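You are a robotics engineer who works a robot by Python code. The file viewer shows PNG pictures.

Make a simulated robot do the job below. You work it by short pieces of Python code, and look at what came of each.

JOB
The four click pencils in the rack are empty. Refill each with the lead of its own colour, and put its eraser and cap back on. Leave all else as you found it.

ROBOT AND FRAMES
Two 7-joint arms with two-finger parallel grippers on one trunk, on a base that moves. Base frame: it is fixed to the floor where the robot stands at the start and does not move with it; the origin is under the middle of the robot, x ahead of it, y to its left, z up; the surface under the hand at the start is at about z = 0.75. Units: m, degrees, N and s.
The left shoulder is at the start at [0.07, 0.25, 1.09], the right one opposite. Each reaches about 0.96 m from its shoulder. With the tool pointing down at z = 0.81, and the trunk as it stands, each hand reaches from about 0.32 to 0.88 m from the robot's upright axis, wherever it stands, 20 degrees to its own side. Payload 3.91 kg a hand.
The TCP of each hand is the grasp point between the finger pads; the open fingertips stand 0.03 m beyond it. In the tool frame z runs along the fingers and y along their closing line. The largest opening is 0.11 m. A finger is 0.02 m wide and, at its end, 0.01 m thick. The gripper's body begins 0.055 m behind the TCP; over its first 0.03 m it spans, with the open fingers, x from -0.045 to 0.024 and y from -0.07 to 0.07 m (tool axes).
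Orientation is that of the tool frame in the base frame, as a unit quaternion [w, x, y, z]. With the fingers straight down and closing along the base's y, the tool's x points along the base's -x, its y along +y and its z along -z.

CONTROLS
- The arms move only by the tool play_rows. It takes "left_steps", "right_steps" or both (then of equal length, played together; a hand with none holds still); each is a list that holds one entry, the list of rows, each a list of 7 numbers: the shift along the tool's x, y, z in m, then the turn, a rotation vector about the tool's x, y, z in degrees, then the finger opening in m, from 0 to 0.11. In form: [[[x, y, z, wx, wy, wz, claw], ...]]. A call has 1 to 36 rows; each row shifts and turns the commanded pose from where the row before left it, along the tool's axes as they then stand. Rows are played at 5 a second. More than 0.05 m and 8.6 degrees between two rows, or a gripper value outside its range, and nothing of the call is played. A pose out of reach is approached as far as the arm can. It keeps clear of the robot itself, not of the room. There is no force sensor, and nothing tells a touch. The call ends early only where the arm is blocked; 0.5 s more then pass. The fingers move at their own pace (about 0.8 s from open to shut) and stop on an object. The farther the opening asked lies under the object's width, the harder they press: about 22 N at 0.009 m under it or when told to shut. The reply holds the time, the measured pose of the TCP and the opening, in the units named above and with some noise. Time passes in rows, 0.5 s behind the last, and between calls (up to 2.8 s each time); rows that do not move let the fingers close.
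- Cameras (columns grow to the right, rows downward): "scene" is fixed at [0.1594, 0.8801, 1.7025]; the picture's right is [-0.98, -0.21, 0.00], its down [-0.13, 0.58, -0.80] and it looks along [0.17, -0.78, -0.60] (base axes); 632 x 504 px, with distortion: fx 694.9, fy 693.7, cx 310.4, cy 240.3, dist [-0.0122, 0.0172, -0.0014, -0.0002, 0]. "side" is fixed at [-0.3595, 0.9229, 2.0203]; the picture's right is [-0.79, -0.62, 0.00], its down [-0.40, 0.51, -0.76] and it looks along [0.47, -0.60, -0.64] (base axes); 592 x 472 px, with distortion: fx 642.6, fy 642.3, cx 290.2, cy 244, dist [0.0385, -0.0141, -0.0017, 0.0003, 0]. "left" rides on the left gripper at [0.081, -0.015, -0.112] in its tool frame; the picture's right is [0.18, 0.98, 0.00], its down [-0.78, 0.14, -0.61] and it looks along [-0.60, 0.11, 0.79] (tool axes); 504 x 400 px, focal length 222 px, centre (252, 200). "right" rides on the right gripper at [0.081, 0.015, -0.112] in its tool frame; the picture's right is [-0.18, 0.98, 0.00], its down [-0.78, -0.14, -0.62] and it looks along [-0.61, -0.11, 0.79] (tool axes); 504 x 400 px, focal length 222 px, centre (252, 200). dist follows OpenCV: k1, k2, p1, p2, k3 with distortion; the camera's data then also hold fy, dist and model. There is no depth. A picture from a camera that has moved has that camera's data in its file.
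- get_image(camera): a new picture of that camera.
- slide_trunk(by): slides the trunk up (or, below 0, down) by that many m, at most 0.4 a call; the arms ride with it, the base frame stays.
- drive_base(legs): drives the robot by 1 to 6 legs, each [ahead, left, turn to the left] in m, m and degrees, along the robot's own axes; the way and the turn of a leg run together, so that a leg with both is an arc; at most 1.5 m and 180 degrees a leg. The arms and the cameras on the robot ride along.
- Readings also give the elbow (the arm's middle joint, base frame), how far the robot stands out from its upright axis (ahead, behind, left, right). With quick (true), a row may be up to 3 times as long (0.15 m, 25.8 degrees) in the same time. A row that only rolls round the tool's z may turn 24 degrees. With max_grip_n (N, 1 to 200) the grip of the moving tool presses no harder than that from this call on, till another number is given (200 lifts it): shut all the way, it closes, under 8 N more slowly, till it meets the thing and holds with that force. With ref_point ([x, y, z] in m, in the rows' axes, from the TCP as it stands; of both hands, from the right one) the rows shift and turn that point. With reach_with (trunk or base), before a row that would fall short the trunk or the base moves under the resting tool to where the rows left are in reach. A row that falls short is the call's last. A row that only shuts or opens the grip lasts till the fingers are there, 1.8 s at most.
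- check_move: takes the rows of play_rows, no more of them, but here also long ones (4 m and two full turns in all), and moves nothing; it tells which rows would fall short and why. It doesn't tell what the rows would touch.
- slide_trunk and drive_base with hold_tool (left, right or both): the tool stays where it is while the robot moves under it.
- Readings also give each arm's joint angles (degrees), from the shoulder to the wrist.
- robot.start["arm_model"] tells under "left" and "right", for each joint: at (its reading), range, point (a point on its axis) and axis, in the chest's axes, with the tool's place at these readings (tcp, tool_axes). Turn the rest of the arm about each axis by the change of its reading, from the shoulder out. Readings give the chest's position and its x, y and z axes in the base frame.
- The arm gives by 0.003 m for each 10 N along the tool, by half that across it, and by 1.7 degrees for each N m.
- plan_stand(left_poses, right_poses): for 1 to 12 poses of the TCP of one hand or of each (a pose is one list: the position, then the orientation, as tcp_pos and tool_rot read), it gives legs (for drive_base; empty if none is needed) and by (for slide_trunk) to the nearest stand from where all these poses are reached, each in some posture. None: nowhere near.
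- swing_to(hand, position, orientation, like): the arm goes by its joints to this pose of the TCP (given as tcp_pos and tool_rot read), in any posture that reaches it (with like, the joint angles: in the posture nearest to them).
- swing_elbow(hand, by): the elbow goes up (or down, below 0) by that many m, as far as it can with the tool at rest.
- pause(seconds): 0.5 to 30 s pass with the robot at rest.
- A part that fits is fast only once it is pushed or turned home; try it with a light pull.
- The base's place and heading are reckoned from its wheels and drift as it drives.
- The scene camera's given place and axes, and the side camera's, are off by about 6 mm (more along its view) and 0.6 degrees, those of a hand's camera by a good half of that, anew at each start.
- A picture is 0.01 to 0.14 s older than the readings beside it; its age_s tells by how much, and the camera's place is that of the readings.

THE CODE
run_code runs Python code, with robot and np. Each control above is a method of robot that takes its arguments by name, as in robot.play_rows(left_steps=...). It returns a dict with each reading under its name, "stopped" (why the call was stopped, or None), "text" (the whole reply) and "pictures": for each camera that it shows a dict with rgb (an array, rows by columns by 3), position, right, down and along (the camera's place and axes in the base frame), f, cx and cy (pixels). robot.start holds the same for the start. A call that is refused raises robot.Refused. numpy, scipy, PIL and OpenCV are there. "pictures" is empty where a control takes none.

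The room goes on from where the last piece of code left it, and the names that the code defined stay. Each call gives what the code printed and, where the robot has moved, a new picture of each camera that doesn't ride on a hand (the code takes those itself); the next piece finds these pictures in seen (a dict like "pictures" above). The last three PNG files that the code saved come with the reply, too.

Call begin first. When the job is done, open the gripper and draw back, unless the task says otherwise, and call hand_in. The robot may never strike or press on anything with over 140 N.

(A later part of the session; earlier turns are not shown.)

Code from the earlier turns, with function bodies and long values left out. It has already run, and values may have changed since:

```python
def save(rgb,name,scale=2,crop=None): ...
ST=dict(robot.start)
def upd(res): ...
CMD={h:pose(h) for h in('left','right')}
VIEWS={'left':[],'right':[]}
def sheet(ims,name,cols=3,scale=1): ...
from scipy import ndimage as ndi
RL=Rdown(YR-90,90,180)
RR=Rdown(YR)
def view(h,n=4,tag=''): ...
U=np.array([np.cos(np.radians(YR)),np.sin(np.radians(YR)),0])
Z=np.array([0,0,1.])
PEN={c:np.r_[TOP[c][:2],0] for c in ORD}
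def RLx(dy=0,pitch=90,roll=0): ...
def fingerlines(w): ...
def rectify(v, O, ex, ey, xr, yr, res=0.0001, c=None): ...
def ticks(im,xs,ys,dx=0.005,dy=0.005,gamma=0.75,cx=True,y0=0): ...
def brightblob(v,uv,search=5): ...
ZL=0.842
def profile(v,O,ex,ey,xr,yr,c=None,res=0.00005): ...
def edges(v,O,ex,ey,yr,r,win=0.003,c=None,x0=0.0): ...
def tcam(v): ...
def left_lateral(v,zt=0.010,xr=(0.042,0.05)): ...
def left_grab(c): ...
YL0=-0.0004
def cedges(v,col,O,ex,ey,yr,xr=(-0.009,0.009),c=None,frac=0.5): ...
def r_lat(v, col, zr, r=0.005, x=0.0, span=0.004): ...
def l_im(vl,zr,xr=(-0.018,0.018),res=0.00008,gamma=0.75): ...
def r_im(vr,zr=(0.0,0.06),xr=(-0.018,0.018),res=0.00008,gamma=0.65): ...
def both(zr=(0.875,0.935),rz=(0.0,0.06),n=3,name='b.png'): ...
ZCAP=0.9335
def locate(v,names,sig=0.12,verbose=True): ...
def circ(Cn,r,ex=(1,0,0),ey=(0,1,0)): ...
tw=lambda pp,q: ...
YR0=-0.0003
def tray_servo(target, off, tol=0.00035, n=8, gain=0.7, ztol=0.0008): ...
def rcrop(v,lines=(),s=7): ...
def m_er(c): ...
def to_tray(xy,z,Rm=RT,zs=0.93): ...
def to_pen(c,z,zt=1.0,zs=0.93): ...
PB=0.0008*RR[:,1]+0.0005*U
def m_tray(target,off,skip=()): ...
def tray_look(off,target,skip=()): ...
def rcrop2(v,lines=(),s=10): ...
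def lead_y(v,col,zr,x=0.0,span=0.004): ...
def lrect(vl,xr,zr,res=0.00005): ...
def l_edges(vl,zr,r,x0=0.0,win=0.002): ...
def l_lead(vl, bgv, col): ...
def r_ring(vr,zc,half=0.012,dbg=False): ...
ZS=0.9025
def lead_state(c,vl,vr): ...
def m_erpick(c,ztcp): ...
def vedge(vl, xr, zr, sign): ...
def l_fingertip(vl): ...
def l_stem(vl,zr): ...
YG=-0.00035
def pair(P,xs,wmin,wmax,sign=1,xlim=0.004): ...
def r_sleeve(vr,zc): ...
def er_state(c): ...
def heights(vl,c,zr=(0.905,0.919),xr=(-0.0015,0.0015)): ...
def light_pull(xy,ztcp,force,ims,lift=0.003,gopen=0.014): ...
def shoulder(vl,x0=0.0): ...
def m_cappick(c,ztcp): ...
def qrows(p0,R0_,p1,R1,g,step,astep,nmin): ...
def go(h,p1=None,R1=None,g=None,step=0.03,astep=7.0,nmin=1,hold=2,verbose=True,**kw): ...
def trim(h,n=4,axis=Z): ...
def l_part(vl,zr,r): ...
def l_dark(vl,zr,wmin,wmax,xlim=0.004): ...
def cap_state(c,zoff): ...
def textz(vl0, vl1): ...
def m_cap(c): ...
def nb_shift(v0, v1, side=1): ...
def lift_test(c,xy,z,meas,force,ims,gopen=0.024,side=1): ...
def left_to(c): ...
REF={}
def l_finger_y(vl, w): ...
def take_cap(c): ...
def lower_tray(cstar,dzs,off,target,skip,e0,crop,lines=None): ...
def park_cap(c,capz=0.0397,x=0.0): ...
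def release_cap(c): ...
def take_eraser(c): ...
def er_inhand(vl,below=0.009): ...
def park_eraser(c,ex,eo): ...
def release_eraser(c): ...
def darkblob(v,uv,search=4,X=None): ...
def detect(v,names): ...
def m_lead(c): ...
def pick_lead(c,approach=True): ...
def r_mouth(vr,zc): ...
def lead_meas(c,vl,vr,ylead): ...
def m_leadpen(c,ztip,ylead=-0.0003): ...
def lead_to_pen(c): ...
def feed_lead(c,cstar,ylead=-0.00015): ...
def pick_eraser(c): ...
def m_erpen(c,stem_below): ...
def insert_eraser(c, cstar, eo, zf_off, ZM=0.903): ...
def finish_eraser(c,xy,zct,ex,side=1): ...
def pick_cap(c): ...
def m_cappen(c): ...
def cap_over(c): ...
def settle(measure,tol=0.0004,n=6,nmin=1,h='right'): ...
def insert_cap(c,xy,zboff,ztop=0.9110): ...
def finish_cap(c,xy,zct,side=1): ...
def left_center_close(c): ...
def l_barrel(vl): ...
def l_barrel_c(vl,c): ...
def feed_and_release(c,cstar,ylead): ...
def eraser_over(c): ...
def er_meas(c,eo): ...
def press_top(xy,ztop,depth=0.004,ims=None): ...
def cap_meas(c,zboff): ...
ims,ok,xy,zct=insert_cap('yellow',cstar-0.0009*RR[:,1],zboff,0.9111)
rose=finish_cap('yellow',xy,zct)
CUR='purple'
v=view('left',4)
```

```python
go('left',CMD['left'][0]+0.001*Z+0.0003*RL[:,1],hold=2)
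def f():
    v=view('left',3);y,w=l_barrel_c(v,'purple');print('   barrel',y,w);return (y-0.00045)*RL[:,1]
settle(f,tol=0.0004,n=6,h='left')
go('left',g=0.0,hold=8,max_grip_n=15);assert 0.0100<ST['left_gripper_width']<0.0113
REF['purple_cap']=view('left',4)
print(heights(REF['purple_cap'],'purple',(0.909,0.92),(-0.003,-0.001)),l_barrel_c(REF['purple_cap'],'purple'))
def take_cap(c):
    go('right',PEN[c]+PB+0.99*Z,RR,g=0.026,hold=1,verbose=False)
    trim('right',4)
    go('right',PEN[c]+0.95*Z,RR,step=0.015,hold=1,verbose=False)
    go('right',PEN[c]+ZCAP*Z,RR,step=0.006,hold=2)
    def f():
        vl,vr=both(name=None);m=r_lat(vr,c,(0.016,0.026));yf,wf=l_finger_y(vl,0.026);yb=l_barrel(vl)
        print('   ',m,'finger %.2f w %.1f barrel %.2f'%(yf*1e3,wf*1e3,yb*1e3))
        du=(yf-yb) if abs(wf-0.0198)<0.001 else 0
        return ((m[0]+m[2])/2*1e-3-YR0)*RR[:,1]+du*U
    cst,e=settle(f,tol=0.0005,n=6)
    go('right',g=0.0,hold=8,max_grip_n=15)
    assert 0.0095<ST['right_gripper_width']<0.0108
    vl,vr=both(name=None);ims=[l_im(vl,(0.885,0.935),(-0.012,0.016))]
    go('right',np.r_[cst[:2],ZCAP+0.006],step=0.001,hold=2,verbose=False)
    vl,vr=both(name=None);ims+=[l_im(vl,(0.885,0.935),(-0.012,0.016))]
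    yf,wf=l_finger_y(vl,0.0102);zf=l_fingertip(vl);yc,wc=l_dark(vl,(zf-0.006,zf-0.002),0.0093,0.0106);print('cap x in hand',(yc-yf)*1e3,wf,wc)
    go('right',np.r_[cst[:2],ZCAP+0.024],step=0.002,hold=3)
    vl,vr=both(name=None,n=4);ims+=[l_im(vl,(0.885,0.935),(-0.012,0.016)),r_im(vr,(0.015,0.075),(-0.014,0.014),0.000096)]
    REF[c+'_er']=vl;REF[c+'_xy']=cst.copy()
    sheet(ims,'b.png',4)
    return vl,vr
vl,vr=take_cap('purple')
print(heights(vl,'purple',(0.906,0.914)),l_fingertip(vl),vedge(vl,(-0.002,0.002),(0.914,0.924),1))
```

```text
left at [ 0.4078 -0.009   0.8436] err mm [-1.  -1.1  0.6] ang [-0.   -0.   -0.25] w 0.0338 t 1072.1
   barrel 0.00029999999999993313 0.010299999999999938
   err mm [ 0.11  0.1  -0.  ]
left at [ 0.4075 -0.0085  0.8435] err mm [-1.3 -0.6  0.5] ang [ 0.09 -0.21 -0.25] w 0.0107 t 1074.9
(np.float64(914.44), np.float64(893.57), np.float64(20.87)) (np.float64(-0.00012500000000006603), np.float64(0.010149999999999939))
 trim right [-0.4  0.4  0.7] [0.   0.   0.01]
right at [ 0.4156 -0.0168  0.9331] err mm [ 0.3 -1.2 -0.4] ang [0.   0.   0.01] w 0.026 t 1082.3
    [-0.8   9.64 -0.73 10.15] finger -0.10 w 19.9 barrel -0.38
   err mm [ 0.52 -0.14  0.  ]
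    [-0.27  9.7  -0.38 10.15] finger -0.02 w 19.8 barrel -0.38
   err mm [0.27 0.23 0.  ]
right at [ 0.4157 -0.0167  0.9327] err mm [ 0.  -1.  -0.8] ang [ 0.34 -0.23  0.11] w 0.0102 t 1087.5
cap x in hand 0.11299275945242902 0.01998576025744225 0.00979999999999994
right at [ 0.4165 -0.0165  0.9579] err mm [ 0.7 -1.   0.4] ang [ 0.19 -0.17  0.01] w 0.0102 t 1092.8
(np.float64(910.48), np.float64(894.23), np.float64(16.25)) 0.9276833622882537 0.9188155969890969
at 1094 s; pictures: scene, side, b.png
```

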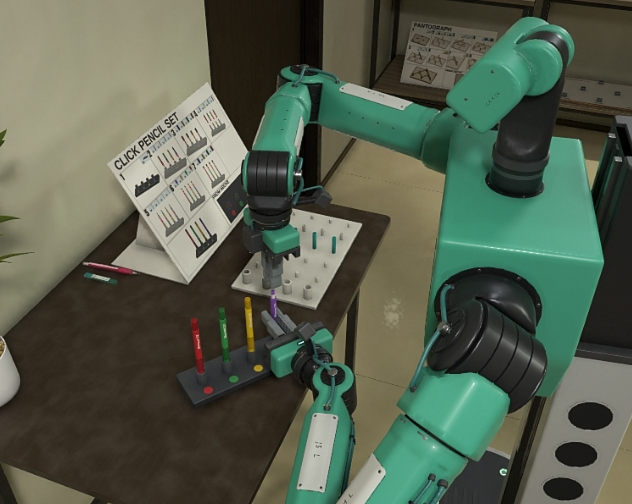

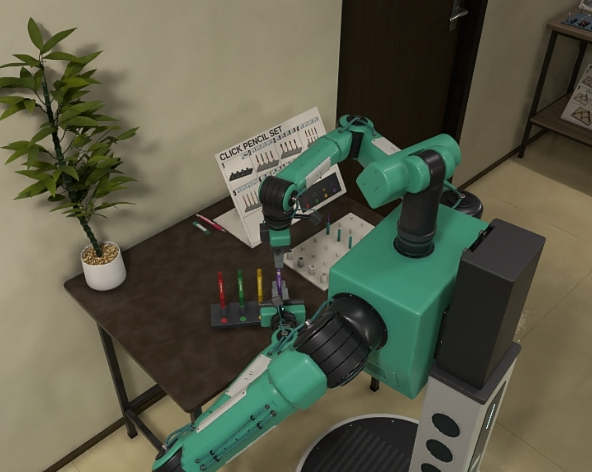

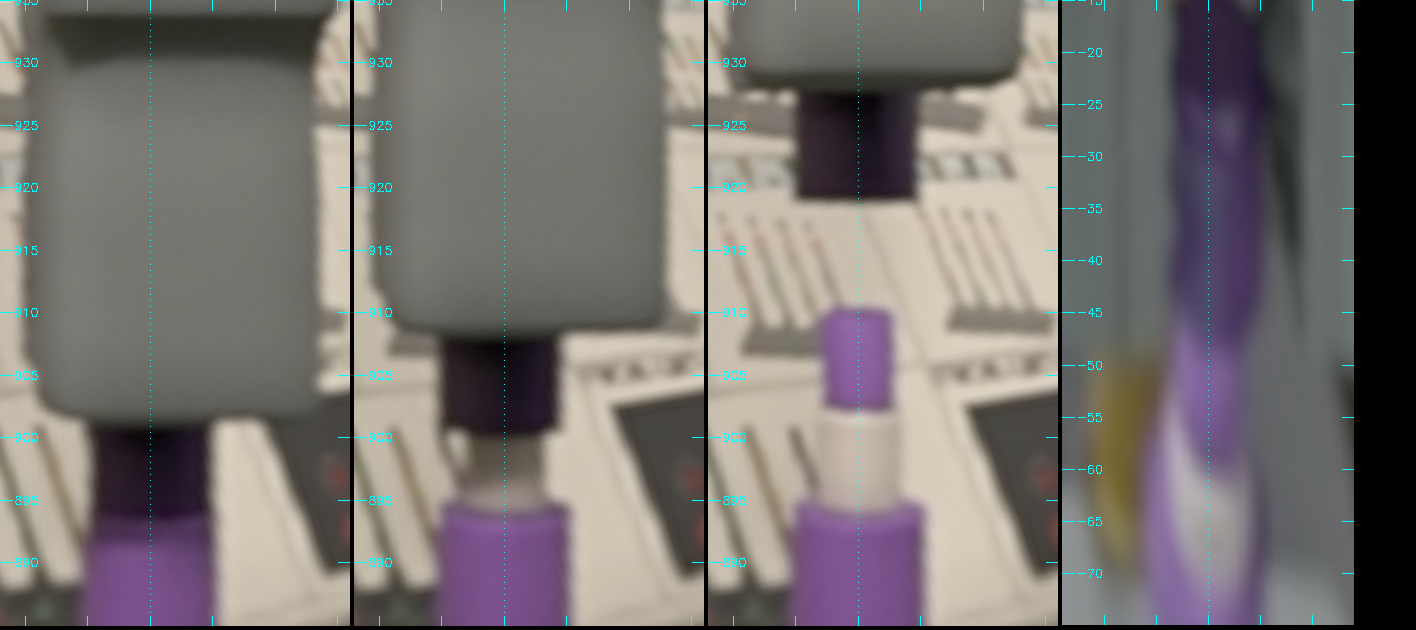

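```python
v=REF['purple_er']
P,xs=profile(v,(0,YL0,0.010),(0,1,0),(1,0,0),(-0.011,0.011),(0.9032-ZL,0.9052-ZL),tcam(v))
print('eraser',pair(P[:,1],xs,0.005,0.0065,-1),'barrel',l_barrel_c(v,'purple'),'upper barrel',l_edges(v,(0.8925,0.8945),0.0053),'sleeve',l_edges(v,(0.9015,0.9022),0.0035))
ye=pair(P[:,1],xs,0.005,0.0065,-1)[0];LB=ye-l_barrel_c(v,'purple')[0];print(LB)
def l_barrel(vl): return l_barrel_c(vl,CUR)[0]+LB
ok=park_cap('purple',0.0390,0.0);print(ok)
```

```text
eraser (np.float64(2.499999999993393e-05), np.float64(0.005649999999999966)) barrel (np.float64(-0.00015000000000006414), np.float64(0.00999999999999994)) upper barrel (np.float64(-0.0008186106909814162), np.float64(0.012389594286722507)) sleeve (np.float64(0.001182282860956768), np.float64(0.004423006019415196))
0.00017499999999999807
right at [ 0.4892 -0.4707  0.8192] err mm [ 1.2  0.1 -1.8] ang [0.   0.   0.49] w 0.0102 t 1101.8
 locate 2 ['sock_g', 'sock_p'] maxres 0.06 corr [-0.01 -0.03  0.06 -0.   -0.01  0.06]
[ -0.2878   0.3585 -12.5948]
   err mm [-1.09 -0.22 -1.82]
   err mm [-0.5  -0.17 -0.23]
   err mm [ 0.35 -0.21 -0.32]
  at 2 [-0.78 -0.81  0.14] read z 0.8037 cmd z 0.8037
  at 2 [-0.63 -0.44 -2.33] read z 0.8016 cmd z 0.8015
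  at 2 [ 0.27 -0.87 -5.78] read z 0.7986 cmd z 0.7992
  at 2 [ 0.27 -0.71 -7.37] read z 0.797 cmd z 0.7965
True
at 1112 s; pictures: scene, side, r.png
```

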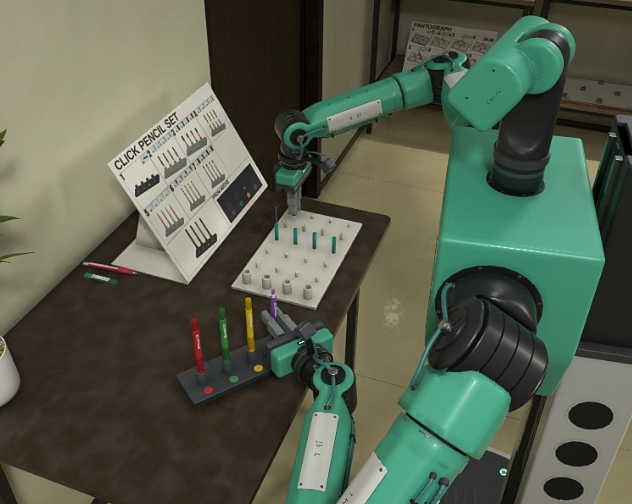

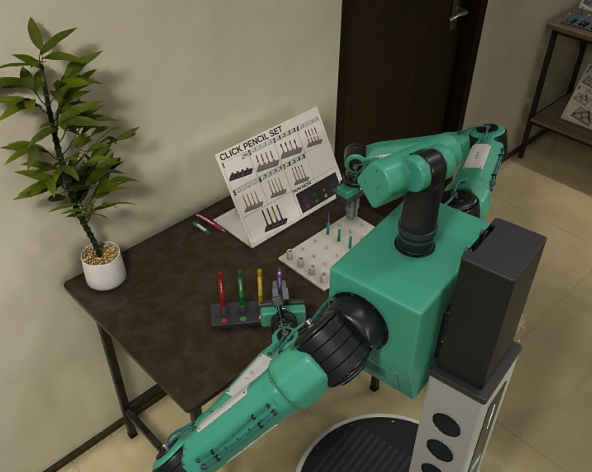

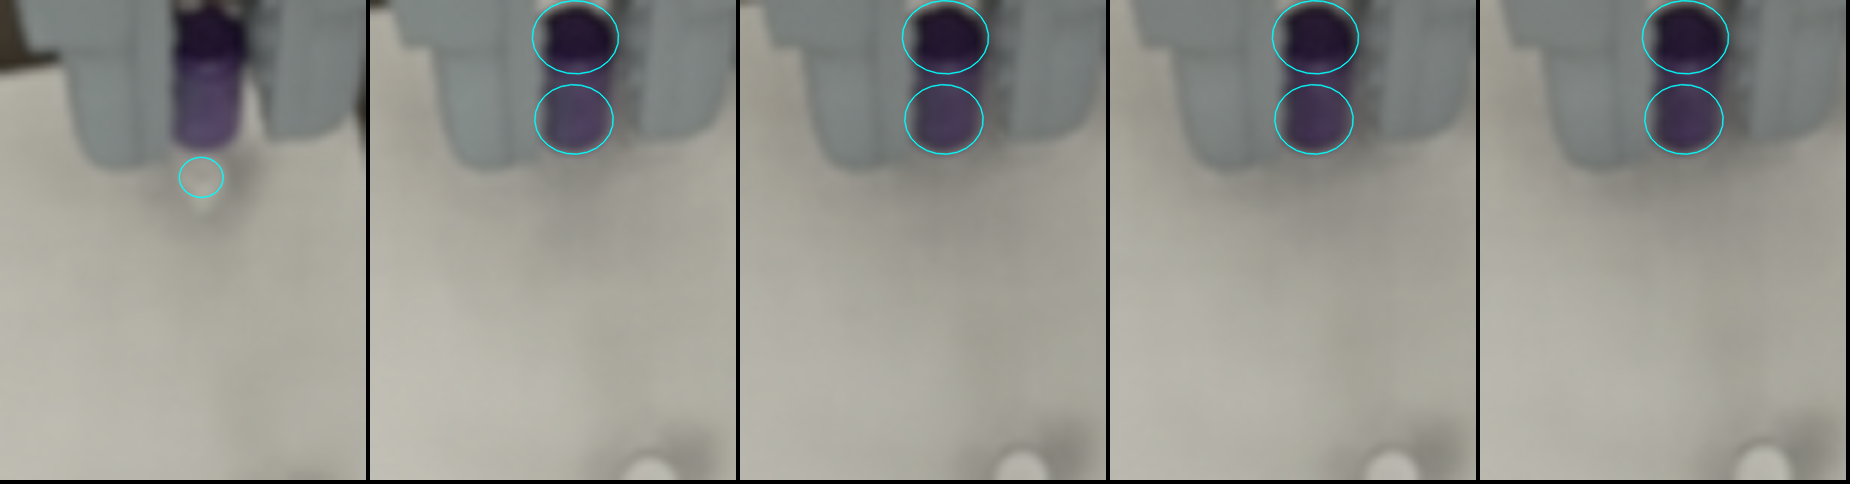

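```python
im0=release_cap('purple')
ims,vl=take_eraser('purple')
ex,eo=er_inhand(vl)
sheet([im0]+ims,'b.png',5)
```

```text
at 2 [-0.74  0.18 20.77] read z 0.8256 cmd z 0.8265
right at [ 0.4158 -0.0146  0.9543] err mm [ 0.7  0.  -0.7] ang [-0.15  0.06 -0.14] w 0.0183 t 1123.6
 trim right [ 1.2 -0.8  0. ] [-0.15  0.06 -0.14]
right at [ 0.4157 -0.015   0.9335] err mm [-0.1  0.5 -1. ] ang [-0.15  0.06 -0.14] w 0.0183 t 1129.0
    [-0.87  8.2  -1.55  7.2 ] finger 0.20 w 20.2 barrel -0.05 tip 0.9021
   err mm [ 0.81 -0.48  0.08]
    [-0.1   7.55 -0.38  6.85] finger -0.40 w 19.8 barrel 0.05 tip 0.9025
   err mm [-0.36 -0.27 -0.4 ]
right at [ 0.4156 -0.0166  0.9341] err mm [-0.9 -0.7 -0.5] ang [-0.11 -0.04 -0.14] w 0.0051 t 1132.9
right at [ 0.4164 -0.0165  0.9473] err mm [ 0.1 -0.5 -1.3] ang [-0.21 -0.09  0.01] w 0.0051 t 1137.5
stem y -0.30 w 3.1 finger -0.99 (w 20.2) sticks out 11.6
at 1138 s; pictures: scene, side, b.png
```

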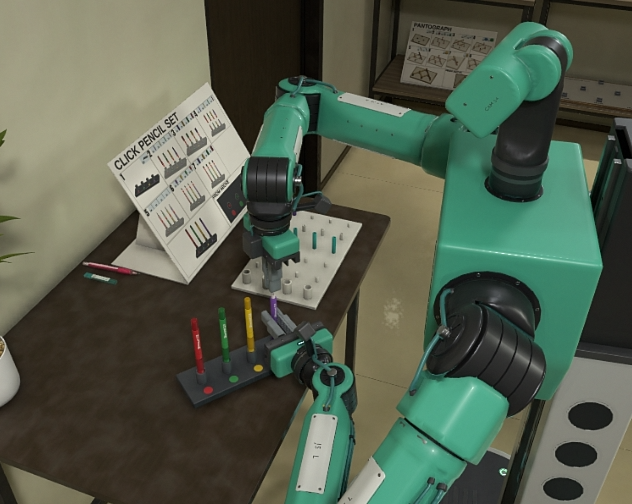

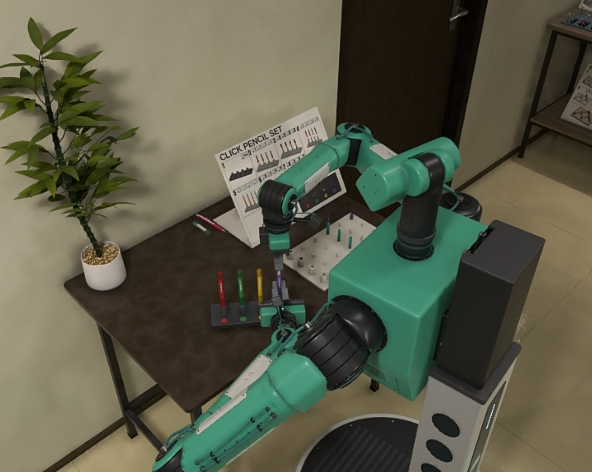

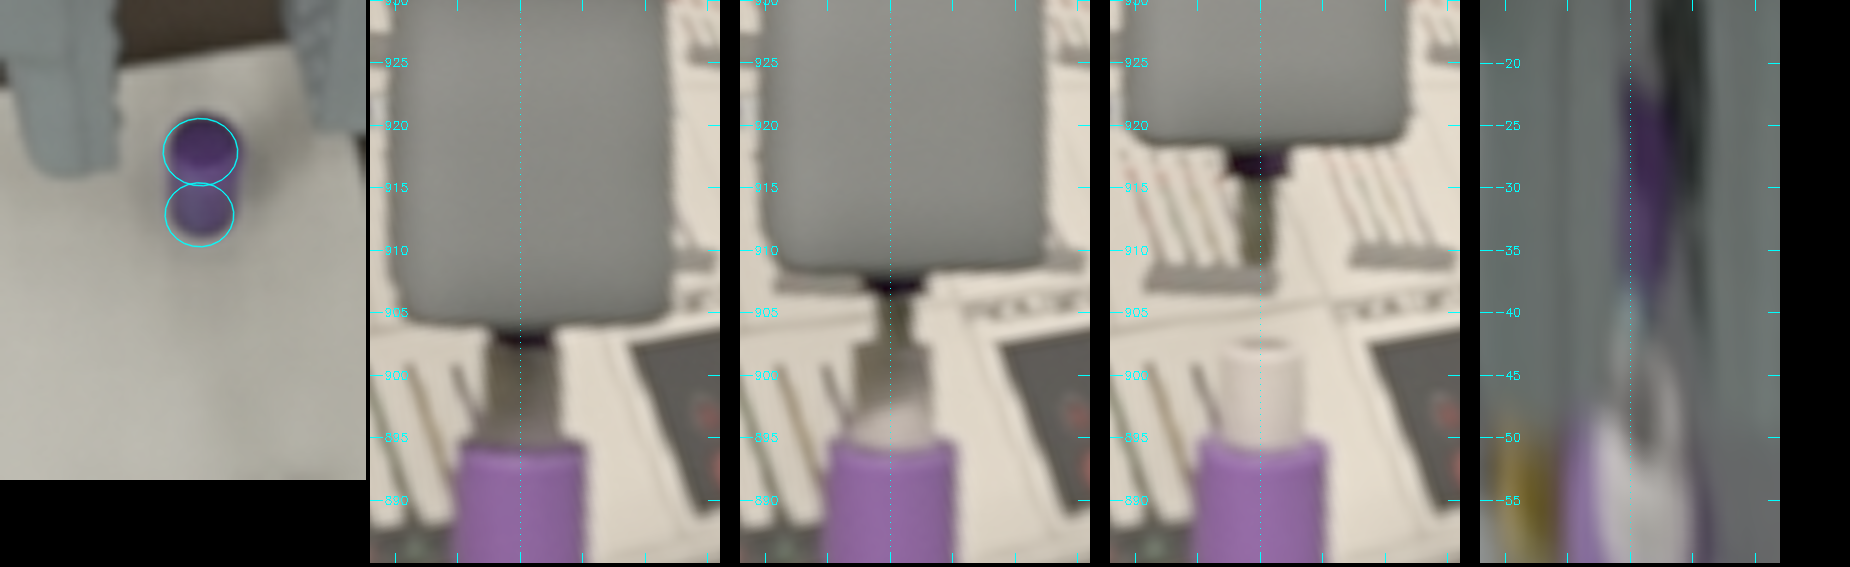

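```python
ok=park_eraser('purple',0.0005,0.0095);print(ok)
```

```text
right at [ 0.4953 -0.4176  0.827 ] err mm [-0.4  0.4 -0.6] ang [-0.01 -0.16 -0.11] w 0.0051 t 1147.2
 locate 4 ['sock_r', 'sock_y', 'sock_g', 'sock_p'] maxres 0.19 corr [-0.96 -0.68  1.18 -0.03 -0.1  -0.08]
[  1.1641   0.0738 -10.5034]
   err mm [-0.02 -0.33  0.89]
   err mm [0.44 0.47 0.07]
   err mm [-0.11 -0.11  0.14]
   err mm [ 0.18 -0.35 -0.06]
  at 3 [-0.62 -1.06  2.05] read z 0.8168 cmd z 0.8159
  at 3 [ 0.48 -0.41 -0.3 ] read z 0.8149 cmd z 0.8139
  at 3 [ 0.33 -0.61 -2.43] read z 0.8124 cmd z 0.8119
  at 3 [ 0.3  -0.51 -4.72] read z 0.8095 cmd z 0.8091
True
at 1160 s; pictures: scene, side, r.png
```

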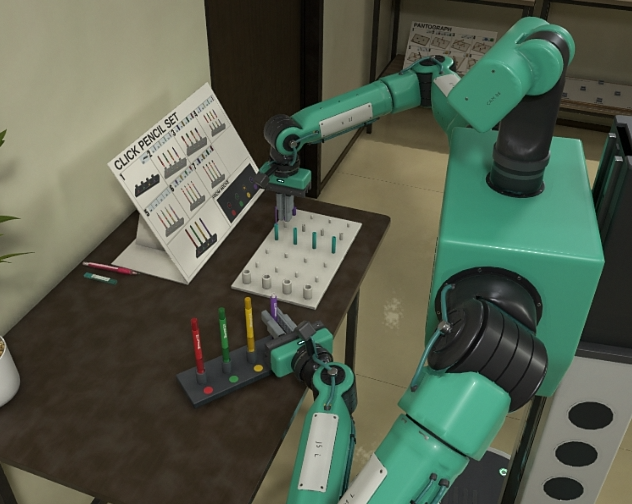

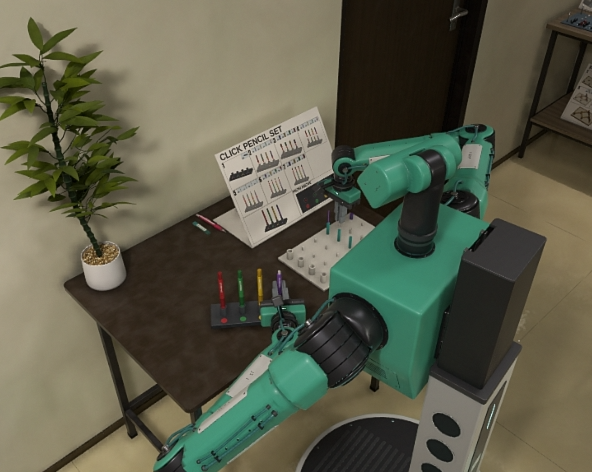

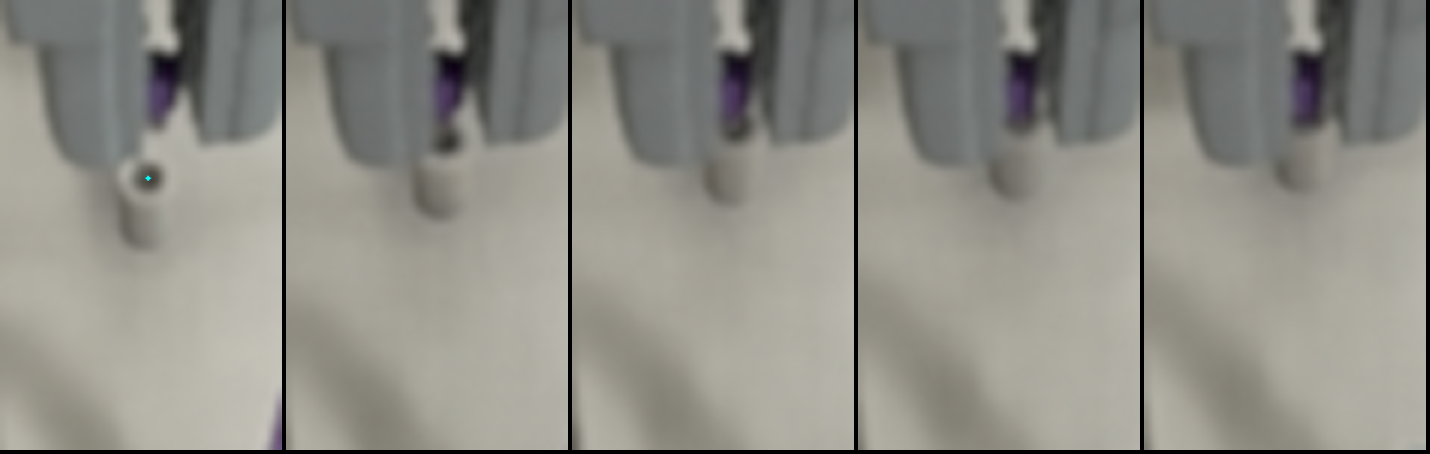

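```python
go('right',CMD['right'][0]-0.001*Z,step=0.001,hold=1,verbose=False)
im0=release_eraser('purple')
ims=pick_lead('purple')
sheet([im0]+ims,'r.png',4)
```

```text
at 3 [ 0.41 -0.74 13.06] read z 0.8274 cmd z 0.8281
  at 2 [-1.37 -0.93  7.62] read z 0.8858 cmd z 0.885
right at [ 0.5049 -0.3649  0.8551] err mm [ 0.4 -0.3 -0.9] ang [ 0.07 -0.09 -0.11] w 0.0158 t 1168.5
    model -0.09 seen 0.32 30 2 dz -0.4
   err mm [ 0.3  -0.13  0.  ]
right at [ 0.5052 -0.3638  0.8557] err mm [ 0.7  0.8 -0.3] ang [ 0.25  0.06 -0.2 ] w 0.0011 t 1173.5
right at [ 0.5041 -0.3632  0.9736] err mm [-0.6  1.5 -2.4] ang [ 0.25  0.06 -0.2 ] w 0.0011 t 1178.9
(0.052, 0.065) (np.float64(-0.00048402367295400294), np.float64(21.227196363533068))
(0.08, 0.094) (np.float64(-0.000492111944615476), np.float64(21.660010312638192))
at 1179 s; pictures: scene, side, r.png
```

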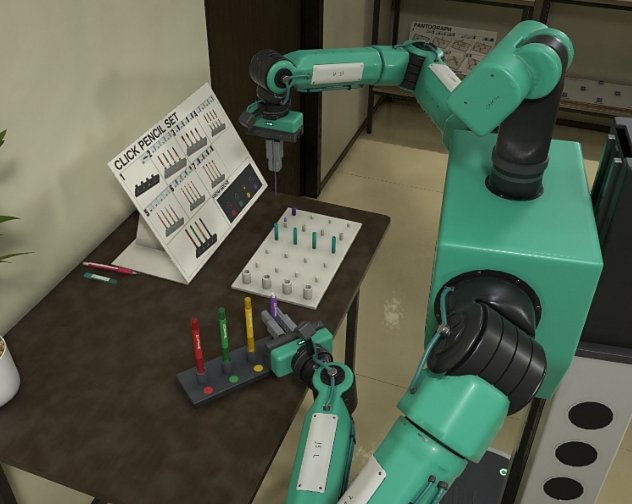

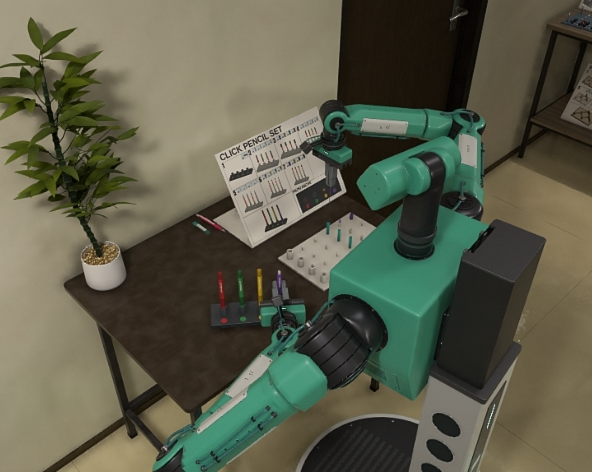

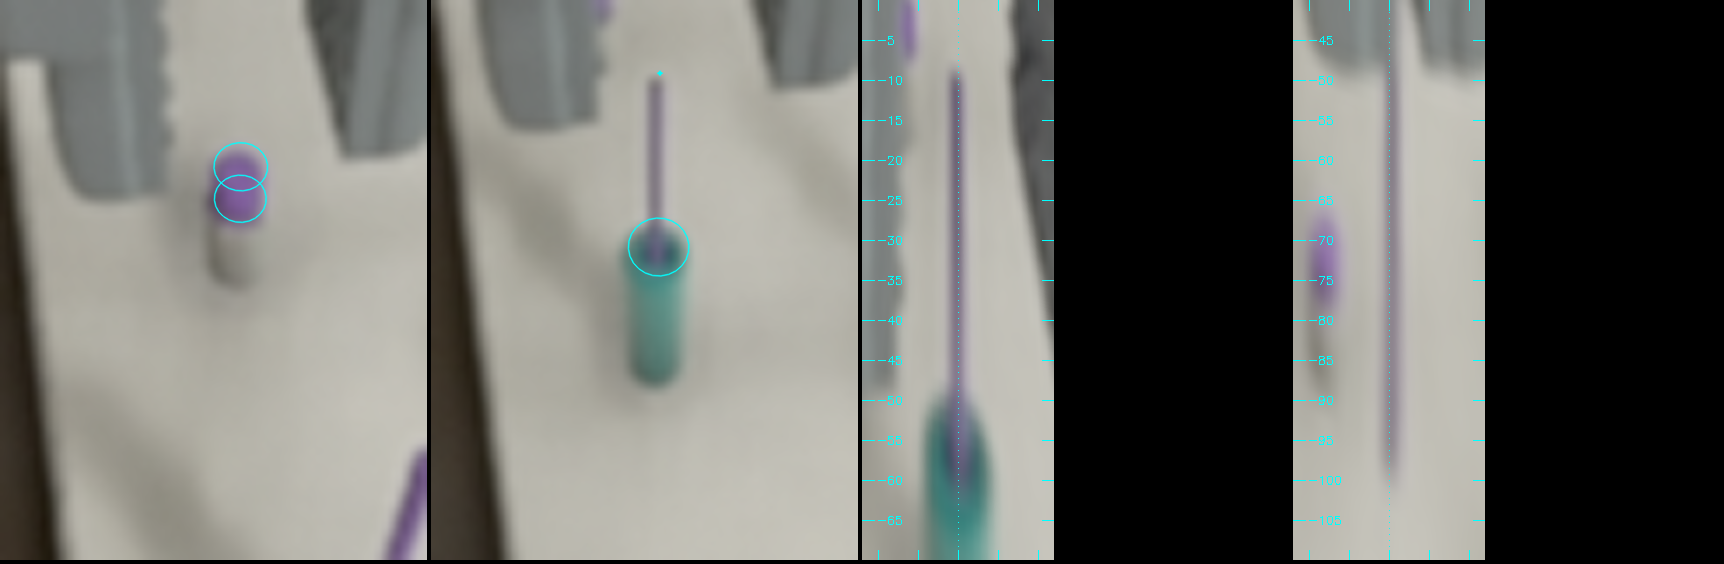

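```python
lead_to_pen('purple')
vl,vr=both(zr=(0.885,0.935),rz=(0.08,0.13),n=4,name='a.png')
e=m_leadpen('purple',0.9062)();print(e);assert np.abs(e[:2]).max()<0.004 and -0.013<e[2]<-0.003
go('right',CMD['right'][0]+e*[0.7,0.7,1],step=0.003,hold=2)
cstar,e=settle(m_leadpen('purple',0.9062),tol=0.00055,n=7,nmin=4)
print(cstar-PEN['purple'])
vl,vr=both(zr=(0.885,0.935),rz=(0.075,0.125),n=4)
```

```text
right at [ 0.4154 -0.0147  1.0117] err mm [-0.5  0.9 -0.3] ang [0.06 0.15 0.26] w 0.0011 t 1188.9
    cmd z 1.0120 L barrel 0.05 lead -0.00 top -0.02 tip z 0.9145 pk 51| R ring -2.15 (w 7.7 n 161) mouth -2.40 (w 8.2)
[ 0.0013 -0.0015 -0.0083]
right at [ 0.4162 -0.0161  1.0048] err mm [-0.6  0.5  1.1] ang [0.06 0.15 0.26] w 0.0011 t 1191.9
    cmd z 1.0037 L barrel 0.05 lead 0.58 top 0.57 tip z 0.9069 pk 51| R ring -0.50 (w 7.4 n 162) mouth -0.40 (w 8.0)
   err mm [ 0.48  0.26 -0.7 ]
    cmd z 1.0032 L barrel 0.05 lead -0.38 top -0.32 tip z 0.9067 pk 53| R ring -0.45 (w 8.1 n 148) mouth -0.38 (w 7.9)
   err mm [-0.23 -0.38 -0.5 ]
    cmd z 1.0029 L barrel 0.05 lead 0.36 top 0.41 tip z 0.9059 pk 53| R ring -0.40 (w 7.5 n 169) mouth -0.40 (w 8.0)
   err mm [0.29 0.14 0.3 ]
    cmd z 1.0031 L barrel 0.05 lead 0.01 top 0.07 tip z 0.9062 pk 52| R ring -0.60 (w 7.1 n 154) mouth -0.43 (w 7.9)
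   err mm [ 0.12 -0.18  0.  ]
[ 0.002  -0.001   1.0031]
at 1200 s; pictures: scene, side, a.png, b.png
```

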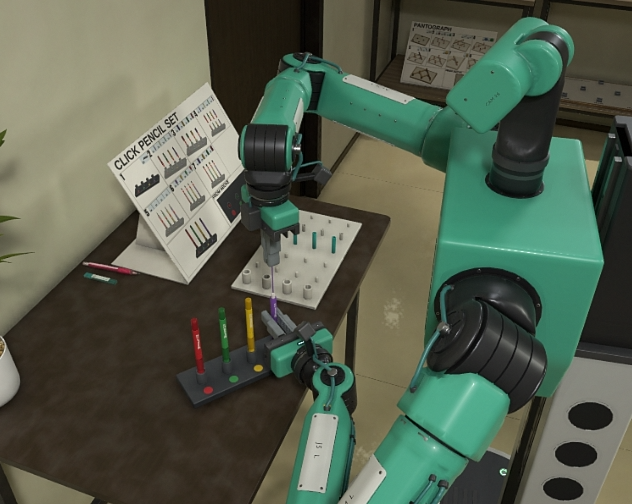

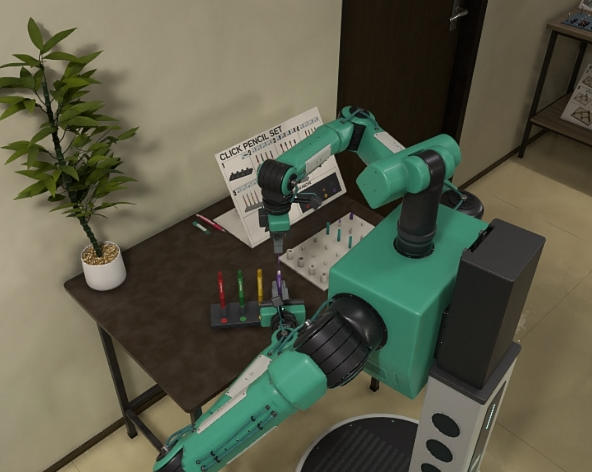

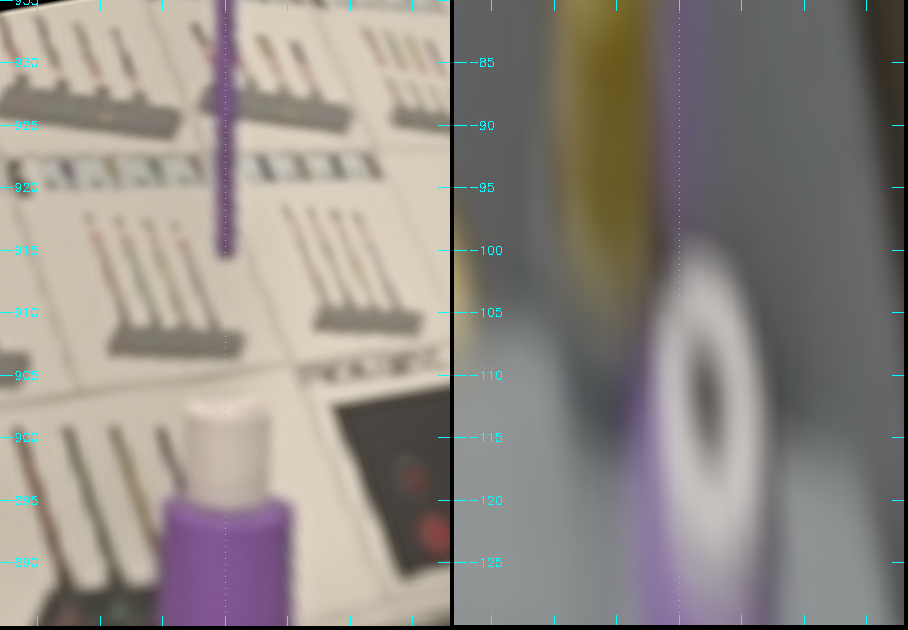

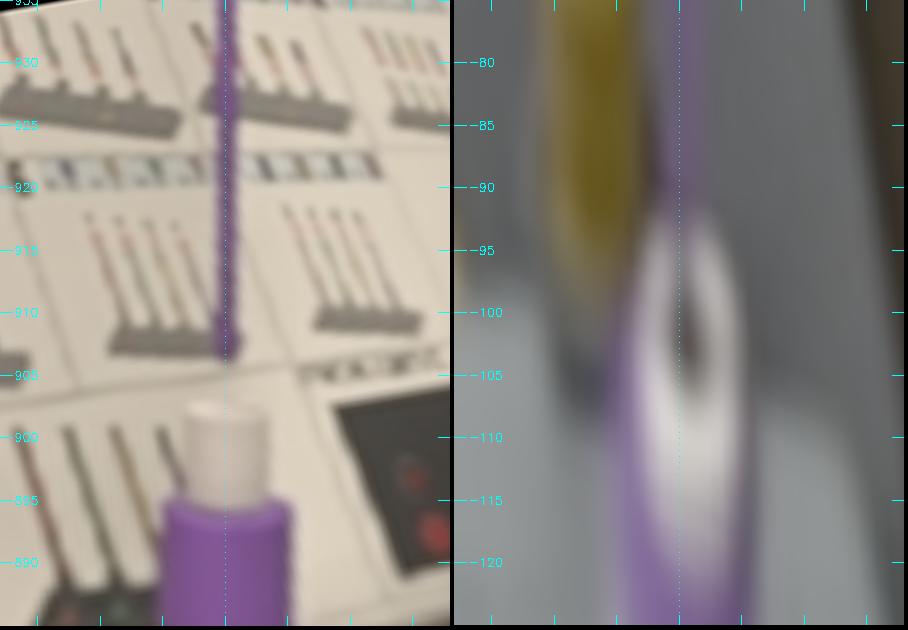

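```python
print(feed_and_release('purple',cstar,-0.0003))
```

```text
cmd z 1.0006 L barrel 0.05 lead 0.11 top 0.18 tip z 0.9038 pk 54| R ring -0.30 (w 7.5 n 163) mouth -0.38 (w 7.8)
    cmd z 0.9986 L barrel 0.02 lead 0.00 top 0.04 tip z 0.9035 pk 53| R ring -0.28 (w 7.4 n 168) mouth -0.35 (w 7.9)
    cmd z 0.9966 L barrel 0.05 lead 0.11 top 0.16 tip z 0.9035 pk 50| R ring 0.25 (w 7.2 n 160) mouth 0.55 (w 7.9)
    cmd z 0.9931 L barrel 0.05 lead -0.09 top -0.06 tip z 0.9035 pk 53| R ring -0.95 (w 7.3 n 156) mouth -1.20 (w 7.7)
    cmd z 0.9851 L barrel 0.05 lead -0.04 top -0.00 tip z 0.9035 pk 56| R ring -0.75 (w 8.0 n 154) mouth -0.68 (w 8.1)
    cmd z 0.9711 L barrel 0.05 lead 0.88 top 0.93 tip z 0.9035 pk 52| R ring -0.35 (w 7.6 n 167) mouth -0.53 (w 7.9)
right at [ 0.4179 -0.0164  0.9581] err mm [0.5 0.2 1. ] ang [0.02 0.26 0.26] w 0.014 t 1215.1
True
at 1216 s; pictures: scene, side, b.png
```

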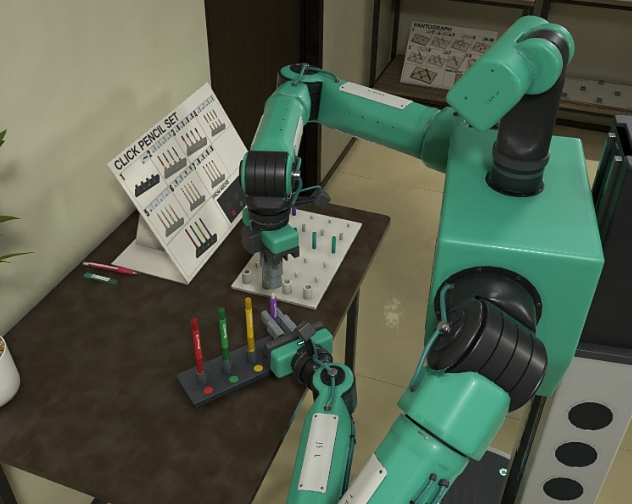

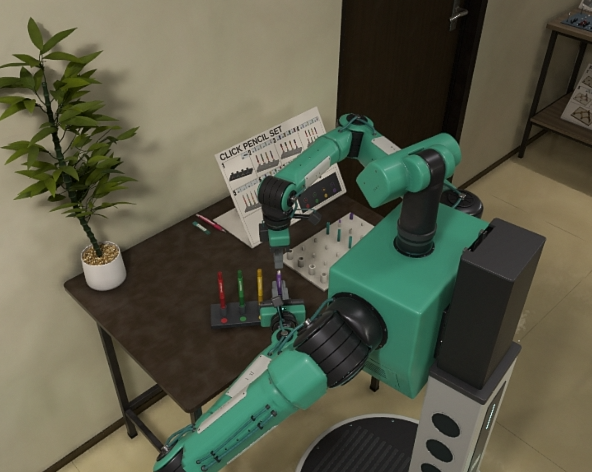

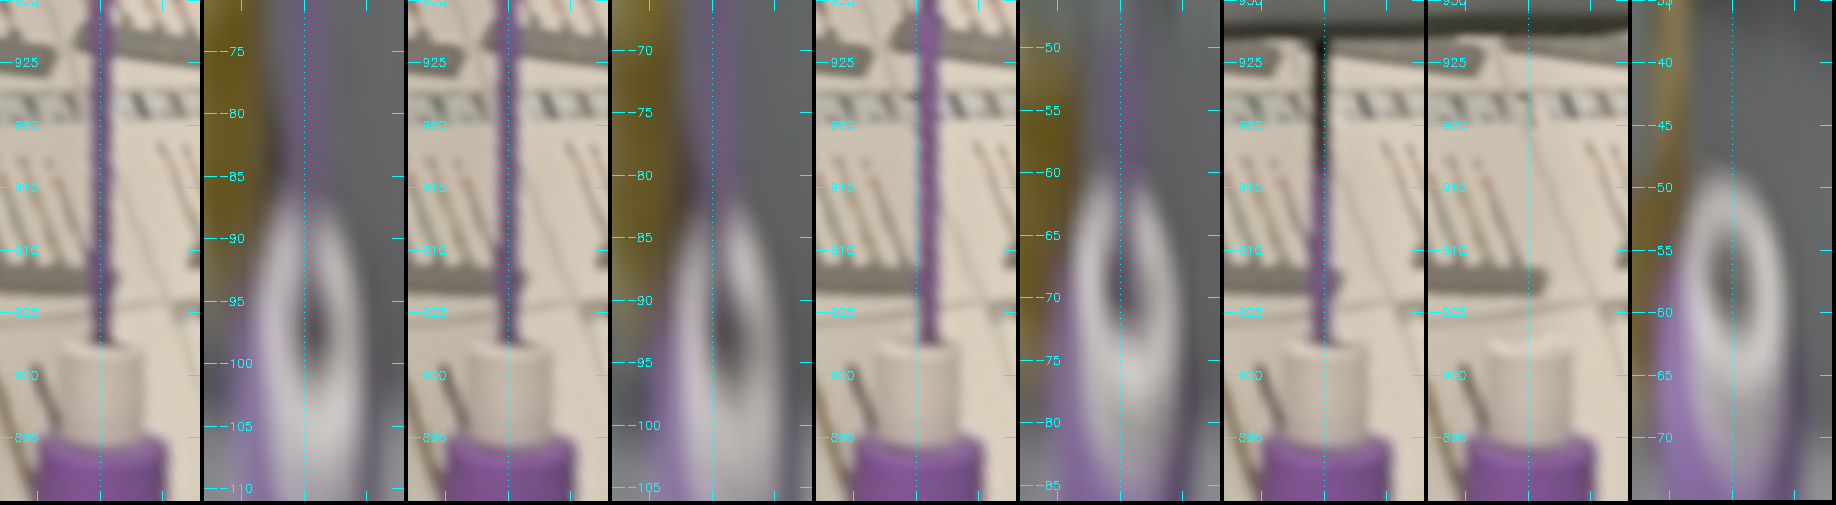

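```python
cstar,ex,eo,zfo=eraser_over('purple');print(zfo)
```

```text
right at [ 0.4978 -0.419   0.8214] err mm [ 0.7 -0.8 -1. ] ang [0.   0.   0.05] w 0.0161 t 1226.2
  at 3 [ 0.69 -1.79 15.15] read z 0.8214 cmd z 0.8224
right at [ 0.4968 -0.4157  0.8066] err mm [ 0.2  1.2 -0.6] ang [0.   0.   0.05] w 0.0161 t 1228.0
    model 0.83 seen [1.09 6.17 0.77 5.55] 3
   err mm [ 1.16 -0.56 -0.48]
    model -0.18 seen [ 0.05  6.03 -0.28  5.55] 3
   err mm [ 0.21  0.14 -0.47]
right at [ 0.4976 -0.4166  0.8067] err mm [ 0.2  0.7 -0.1] ang [-0.24  0.1   0.12] w 0.0051 t 1232.4
right at [ 0.4145 -0.0148  0.9586] err mm [-0.6 -0.1  0.6] ang [-0.21 -0.09 -0.1 ] w 0.0051 t 1244.2
 trim right [-0.3  0.  -0.5] [-0.21 -0.09 -0.1 ]
right at [ 0.4151 -0.0149  0.9533] err mm [-0.7  0.7  0.3] ang [-0.21 -0.09 -0.1 ] w 0.0051 t 1248.8
stem y 0.02 w 3.1 finger -0.35 (w 20.4) sticks out 8.5
    L barrel 0.05 stem -0.00 (w 3.2) finger 0.9229 cmd 0.9530| R sleeve -1.75 (w 8.0) barrel [-2.08 10.07 -1.55 10.9 ]
   err mm [ 0.94 -1.04 -0.  ]
    L barrel 0.05 stem 0.32 (w 3.1) finger 0.9233 cmd 0.9530| R sleeve -1.23 (w 7.4) barrel [-1.13  9.91 -0.75 11.1 ]
   err mm [ 0.81 -0.43  0.  ]
    L barrel 0.05 stem -0.63 (w 3.0) finger 0.9224 cmd 0.9530| R sleeve -0.50 (w 7.6) barrel [-0.64 10.36 -0.2  11.2 ]
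   err mm [-0.38 -0.58 -0.  ]
    L barrel 0.05 stem -0.53 (w 3.0) finger 0.9230 cmd 0.9530| R sleeve -0.00 (w 8.0) barrel [-0.03 10.28  0.35 11.2 ]
   err mm [-0.66 -0.15  0.  ]
    L barrel 0.05 stem 0.20 (w 3.1) finger 0.9226 cmd 0.9530| R sleeve -0.55 (w 7.6) barrel [-0.7  10.29 -0.2  10.8 ]
   err mm [ 0.25 -0.04  0.  ]
-0.030289407454507183
at 1257 s; pictures: scene, side, b.png
```

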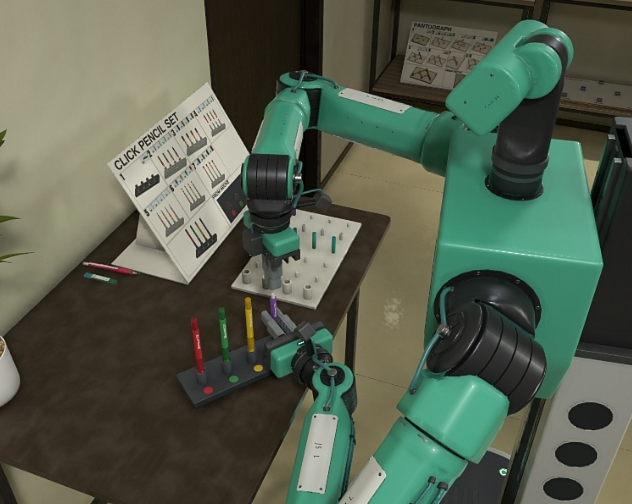

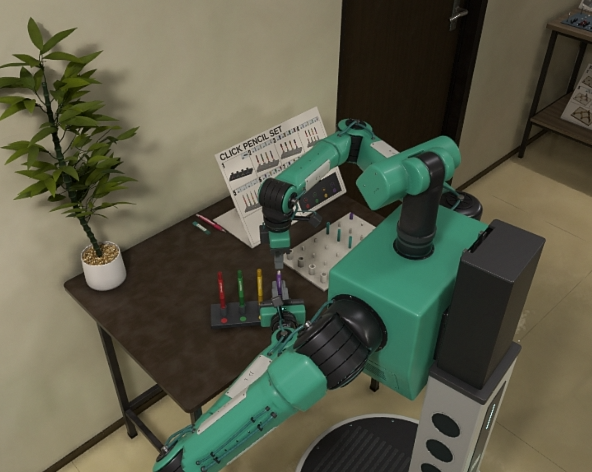

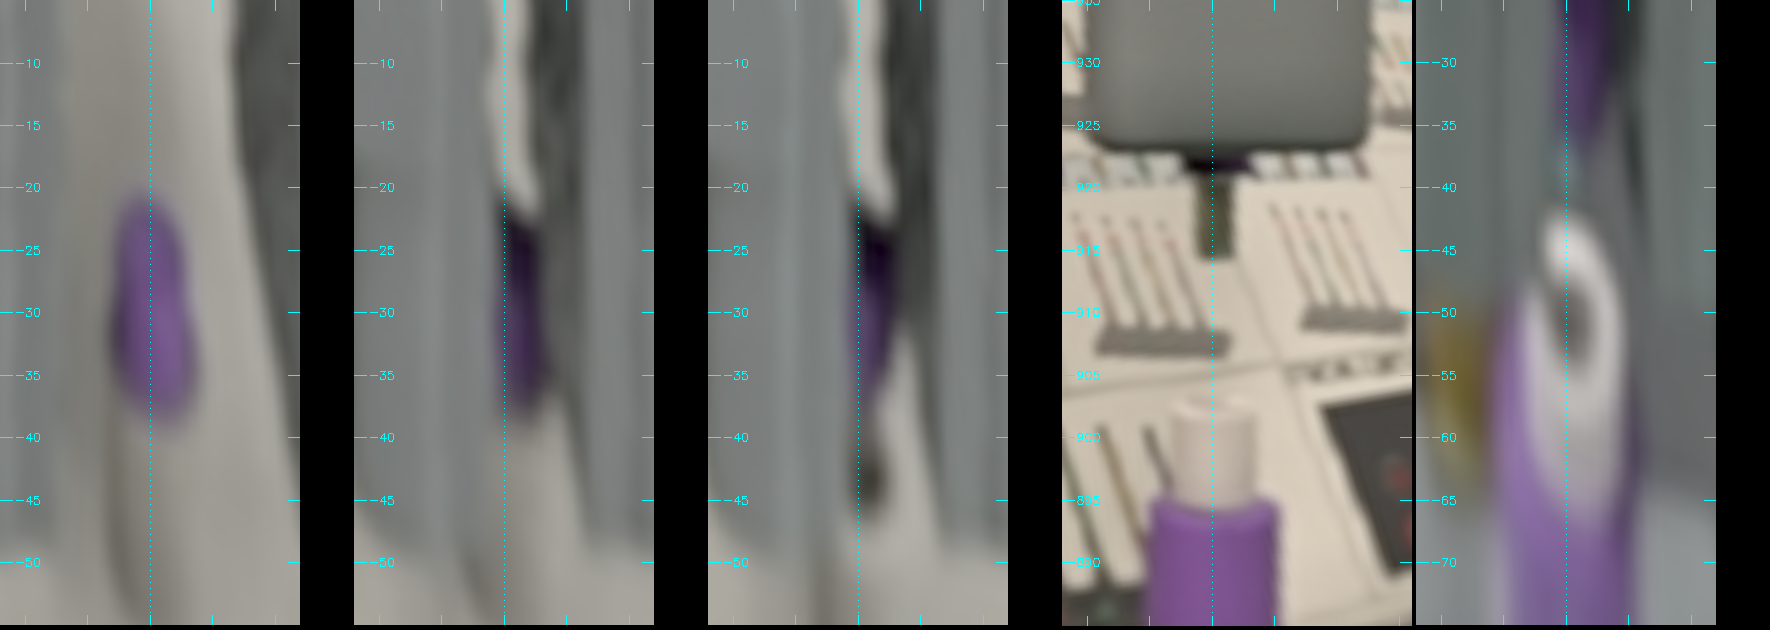

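```python
BB=0.0002
STRIP=(0.0040,0.0062)
def l_fingertip(vl):
    zc=CMD['right'][0][2]-0.03
    im,xs,zs=lrect(vl,STRIP,(zc-0.004,zc+0.0045));P=im.mean((1,2));G=ndi.gaussian_filter1d(P,5,order=1);i=G.argmax()
    w=np.clip(G-0.6*G[i],0,None)*(np.abs(zs-zs[i])<0.001);return (w*zs).sum()/w.sum()
def er_meas(c,eo):
    vl,vr=both(name=None,n=3)
    ys=l_barrel(vl);zf=l_fingertip(vl)
    lo=max(0.9036,zf-eo+0.0006);hi=min(zf-0.0025,max(lo+0.0008,0.9060))
    yl,wl=l_stem(vl,(lo,hi)) if hi>lo+0.0004 else (ys,0)
    zc=CMD['right'][0][2]-ZS;z0=max(0.060,zc+0.02);mb=r_lat(vr,c,(z0,z0+0.008),r=0.0053);yb=(0.3*mb[0]+0.7*mb[2])*1e-3-BB
    print('  cmd %.4f finger %.4f (%.1f) dU %.2f (w %.1f) dA %.2f w %s'%(CMD['right'][0][2],zf,(zf-CMD['right'][0][2])*1e3,(yl-ys)*1e3,wl*1e3,(yb-YG)*1e3,ST['right_gripper_width']),mb)
    return vl,vr,zf,yl-ys,yb-YG
ims,ok,xy,zct=insert_eraser('purple',cstar,eo,zfo-0.0003,0.9027)
sheet(ims,'b.png',4);print(ok,zct)
```

```text
cmd 0.9439 finger 0.9143 (-29.6) dU -0.12 (w 2.7) dA 0.11 w 0.0051 [-0.35 10.38  0.1  11.1 ]
  cmd 0.9431 finger 0.9135 (-29.5) dU -0.17 (w 2.6) dA -0.02 w 0.0051 [-0.5  10.27 -0.03 11.05]
  cmd 0.9413 finger 0.9117 (-29.6) dU 0.73 (w 2.9) dA 0.04 w 0.0051 [-0.47  9.99  0.05 10.8 ]
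  cmd 0.9397 finger 0.9096 (-30.0) dU -0.12 (w 3.0) dA 0.01 w 0.0051 [-0.48 10.22 -0.   11.1 ]
  cmd 0.9379 finger 0.9074 (-30.4) dU -0.05 (w 3.0) dA 0.39 w 0.0051 [ 0.07 10.24  0.32 11.05]
True 0.941813988375351
at 1265 s; pictures: scene, side, b.png
```

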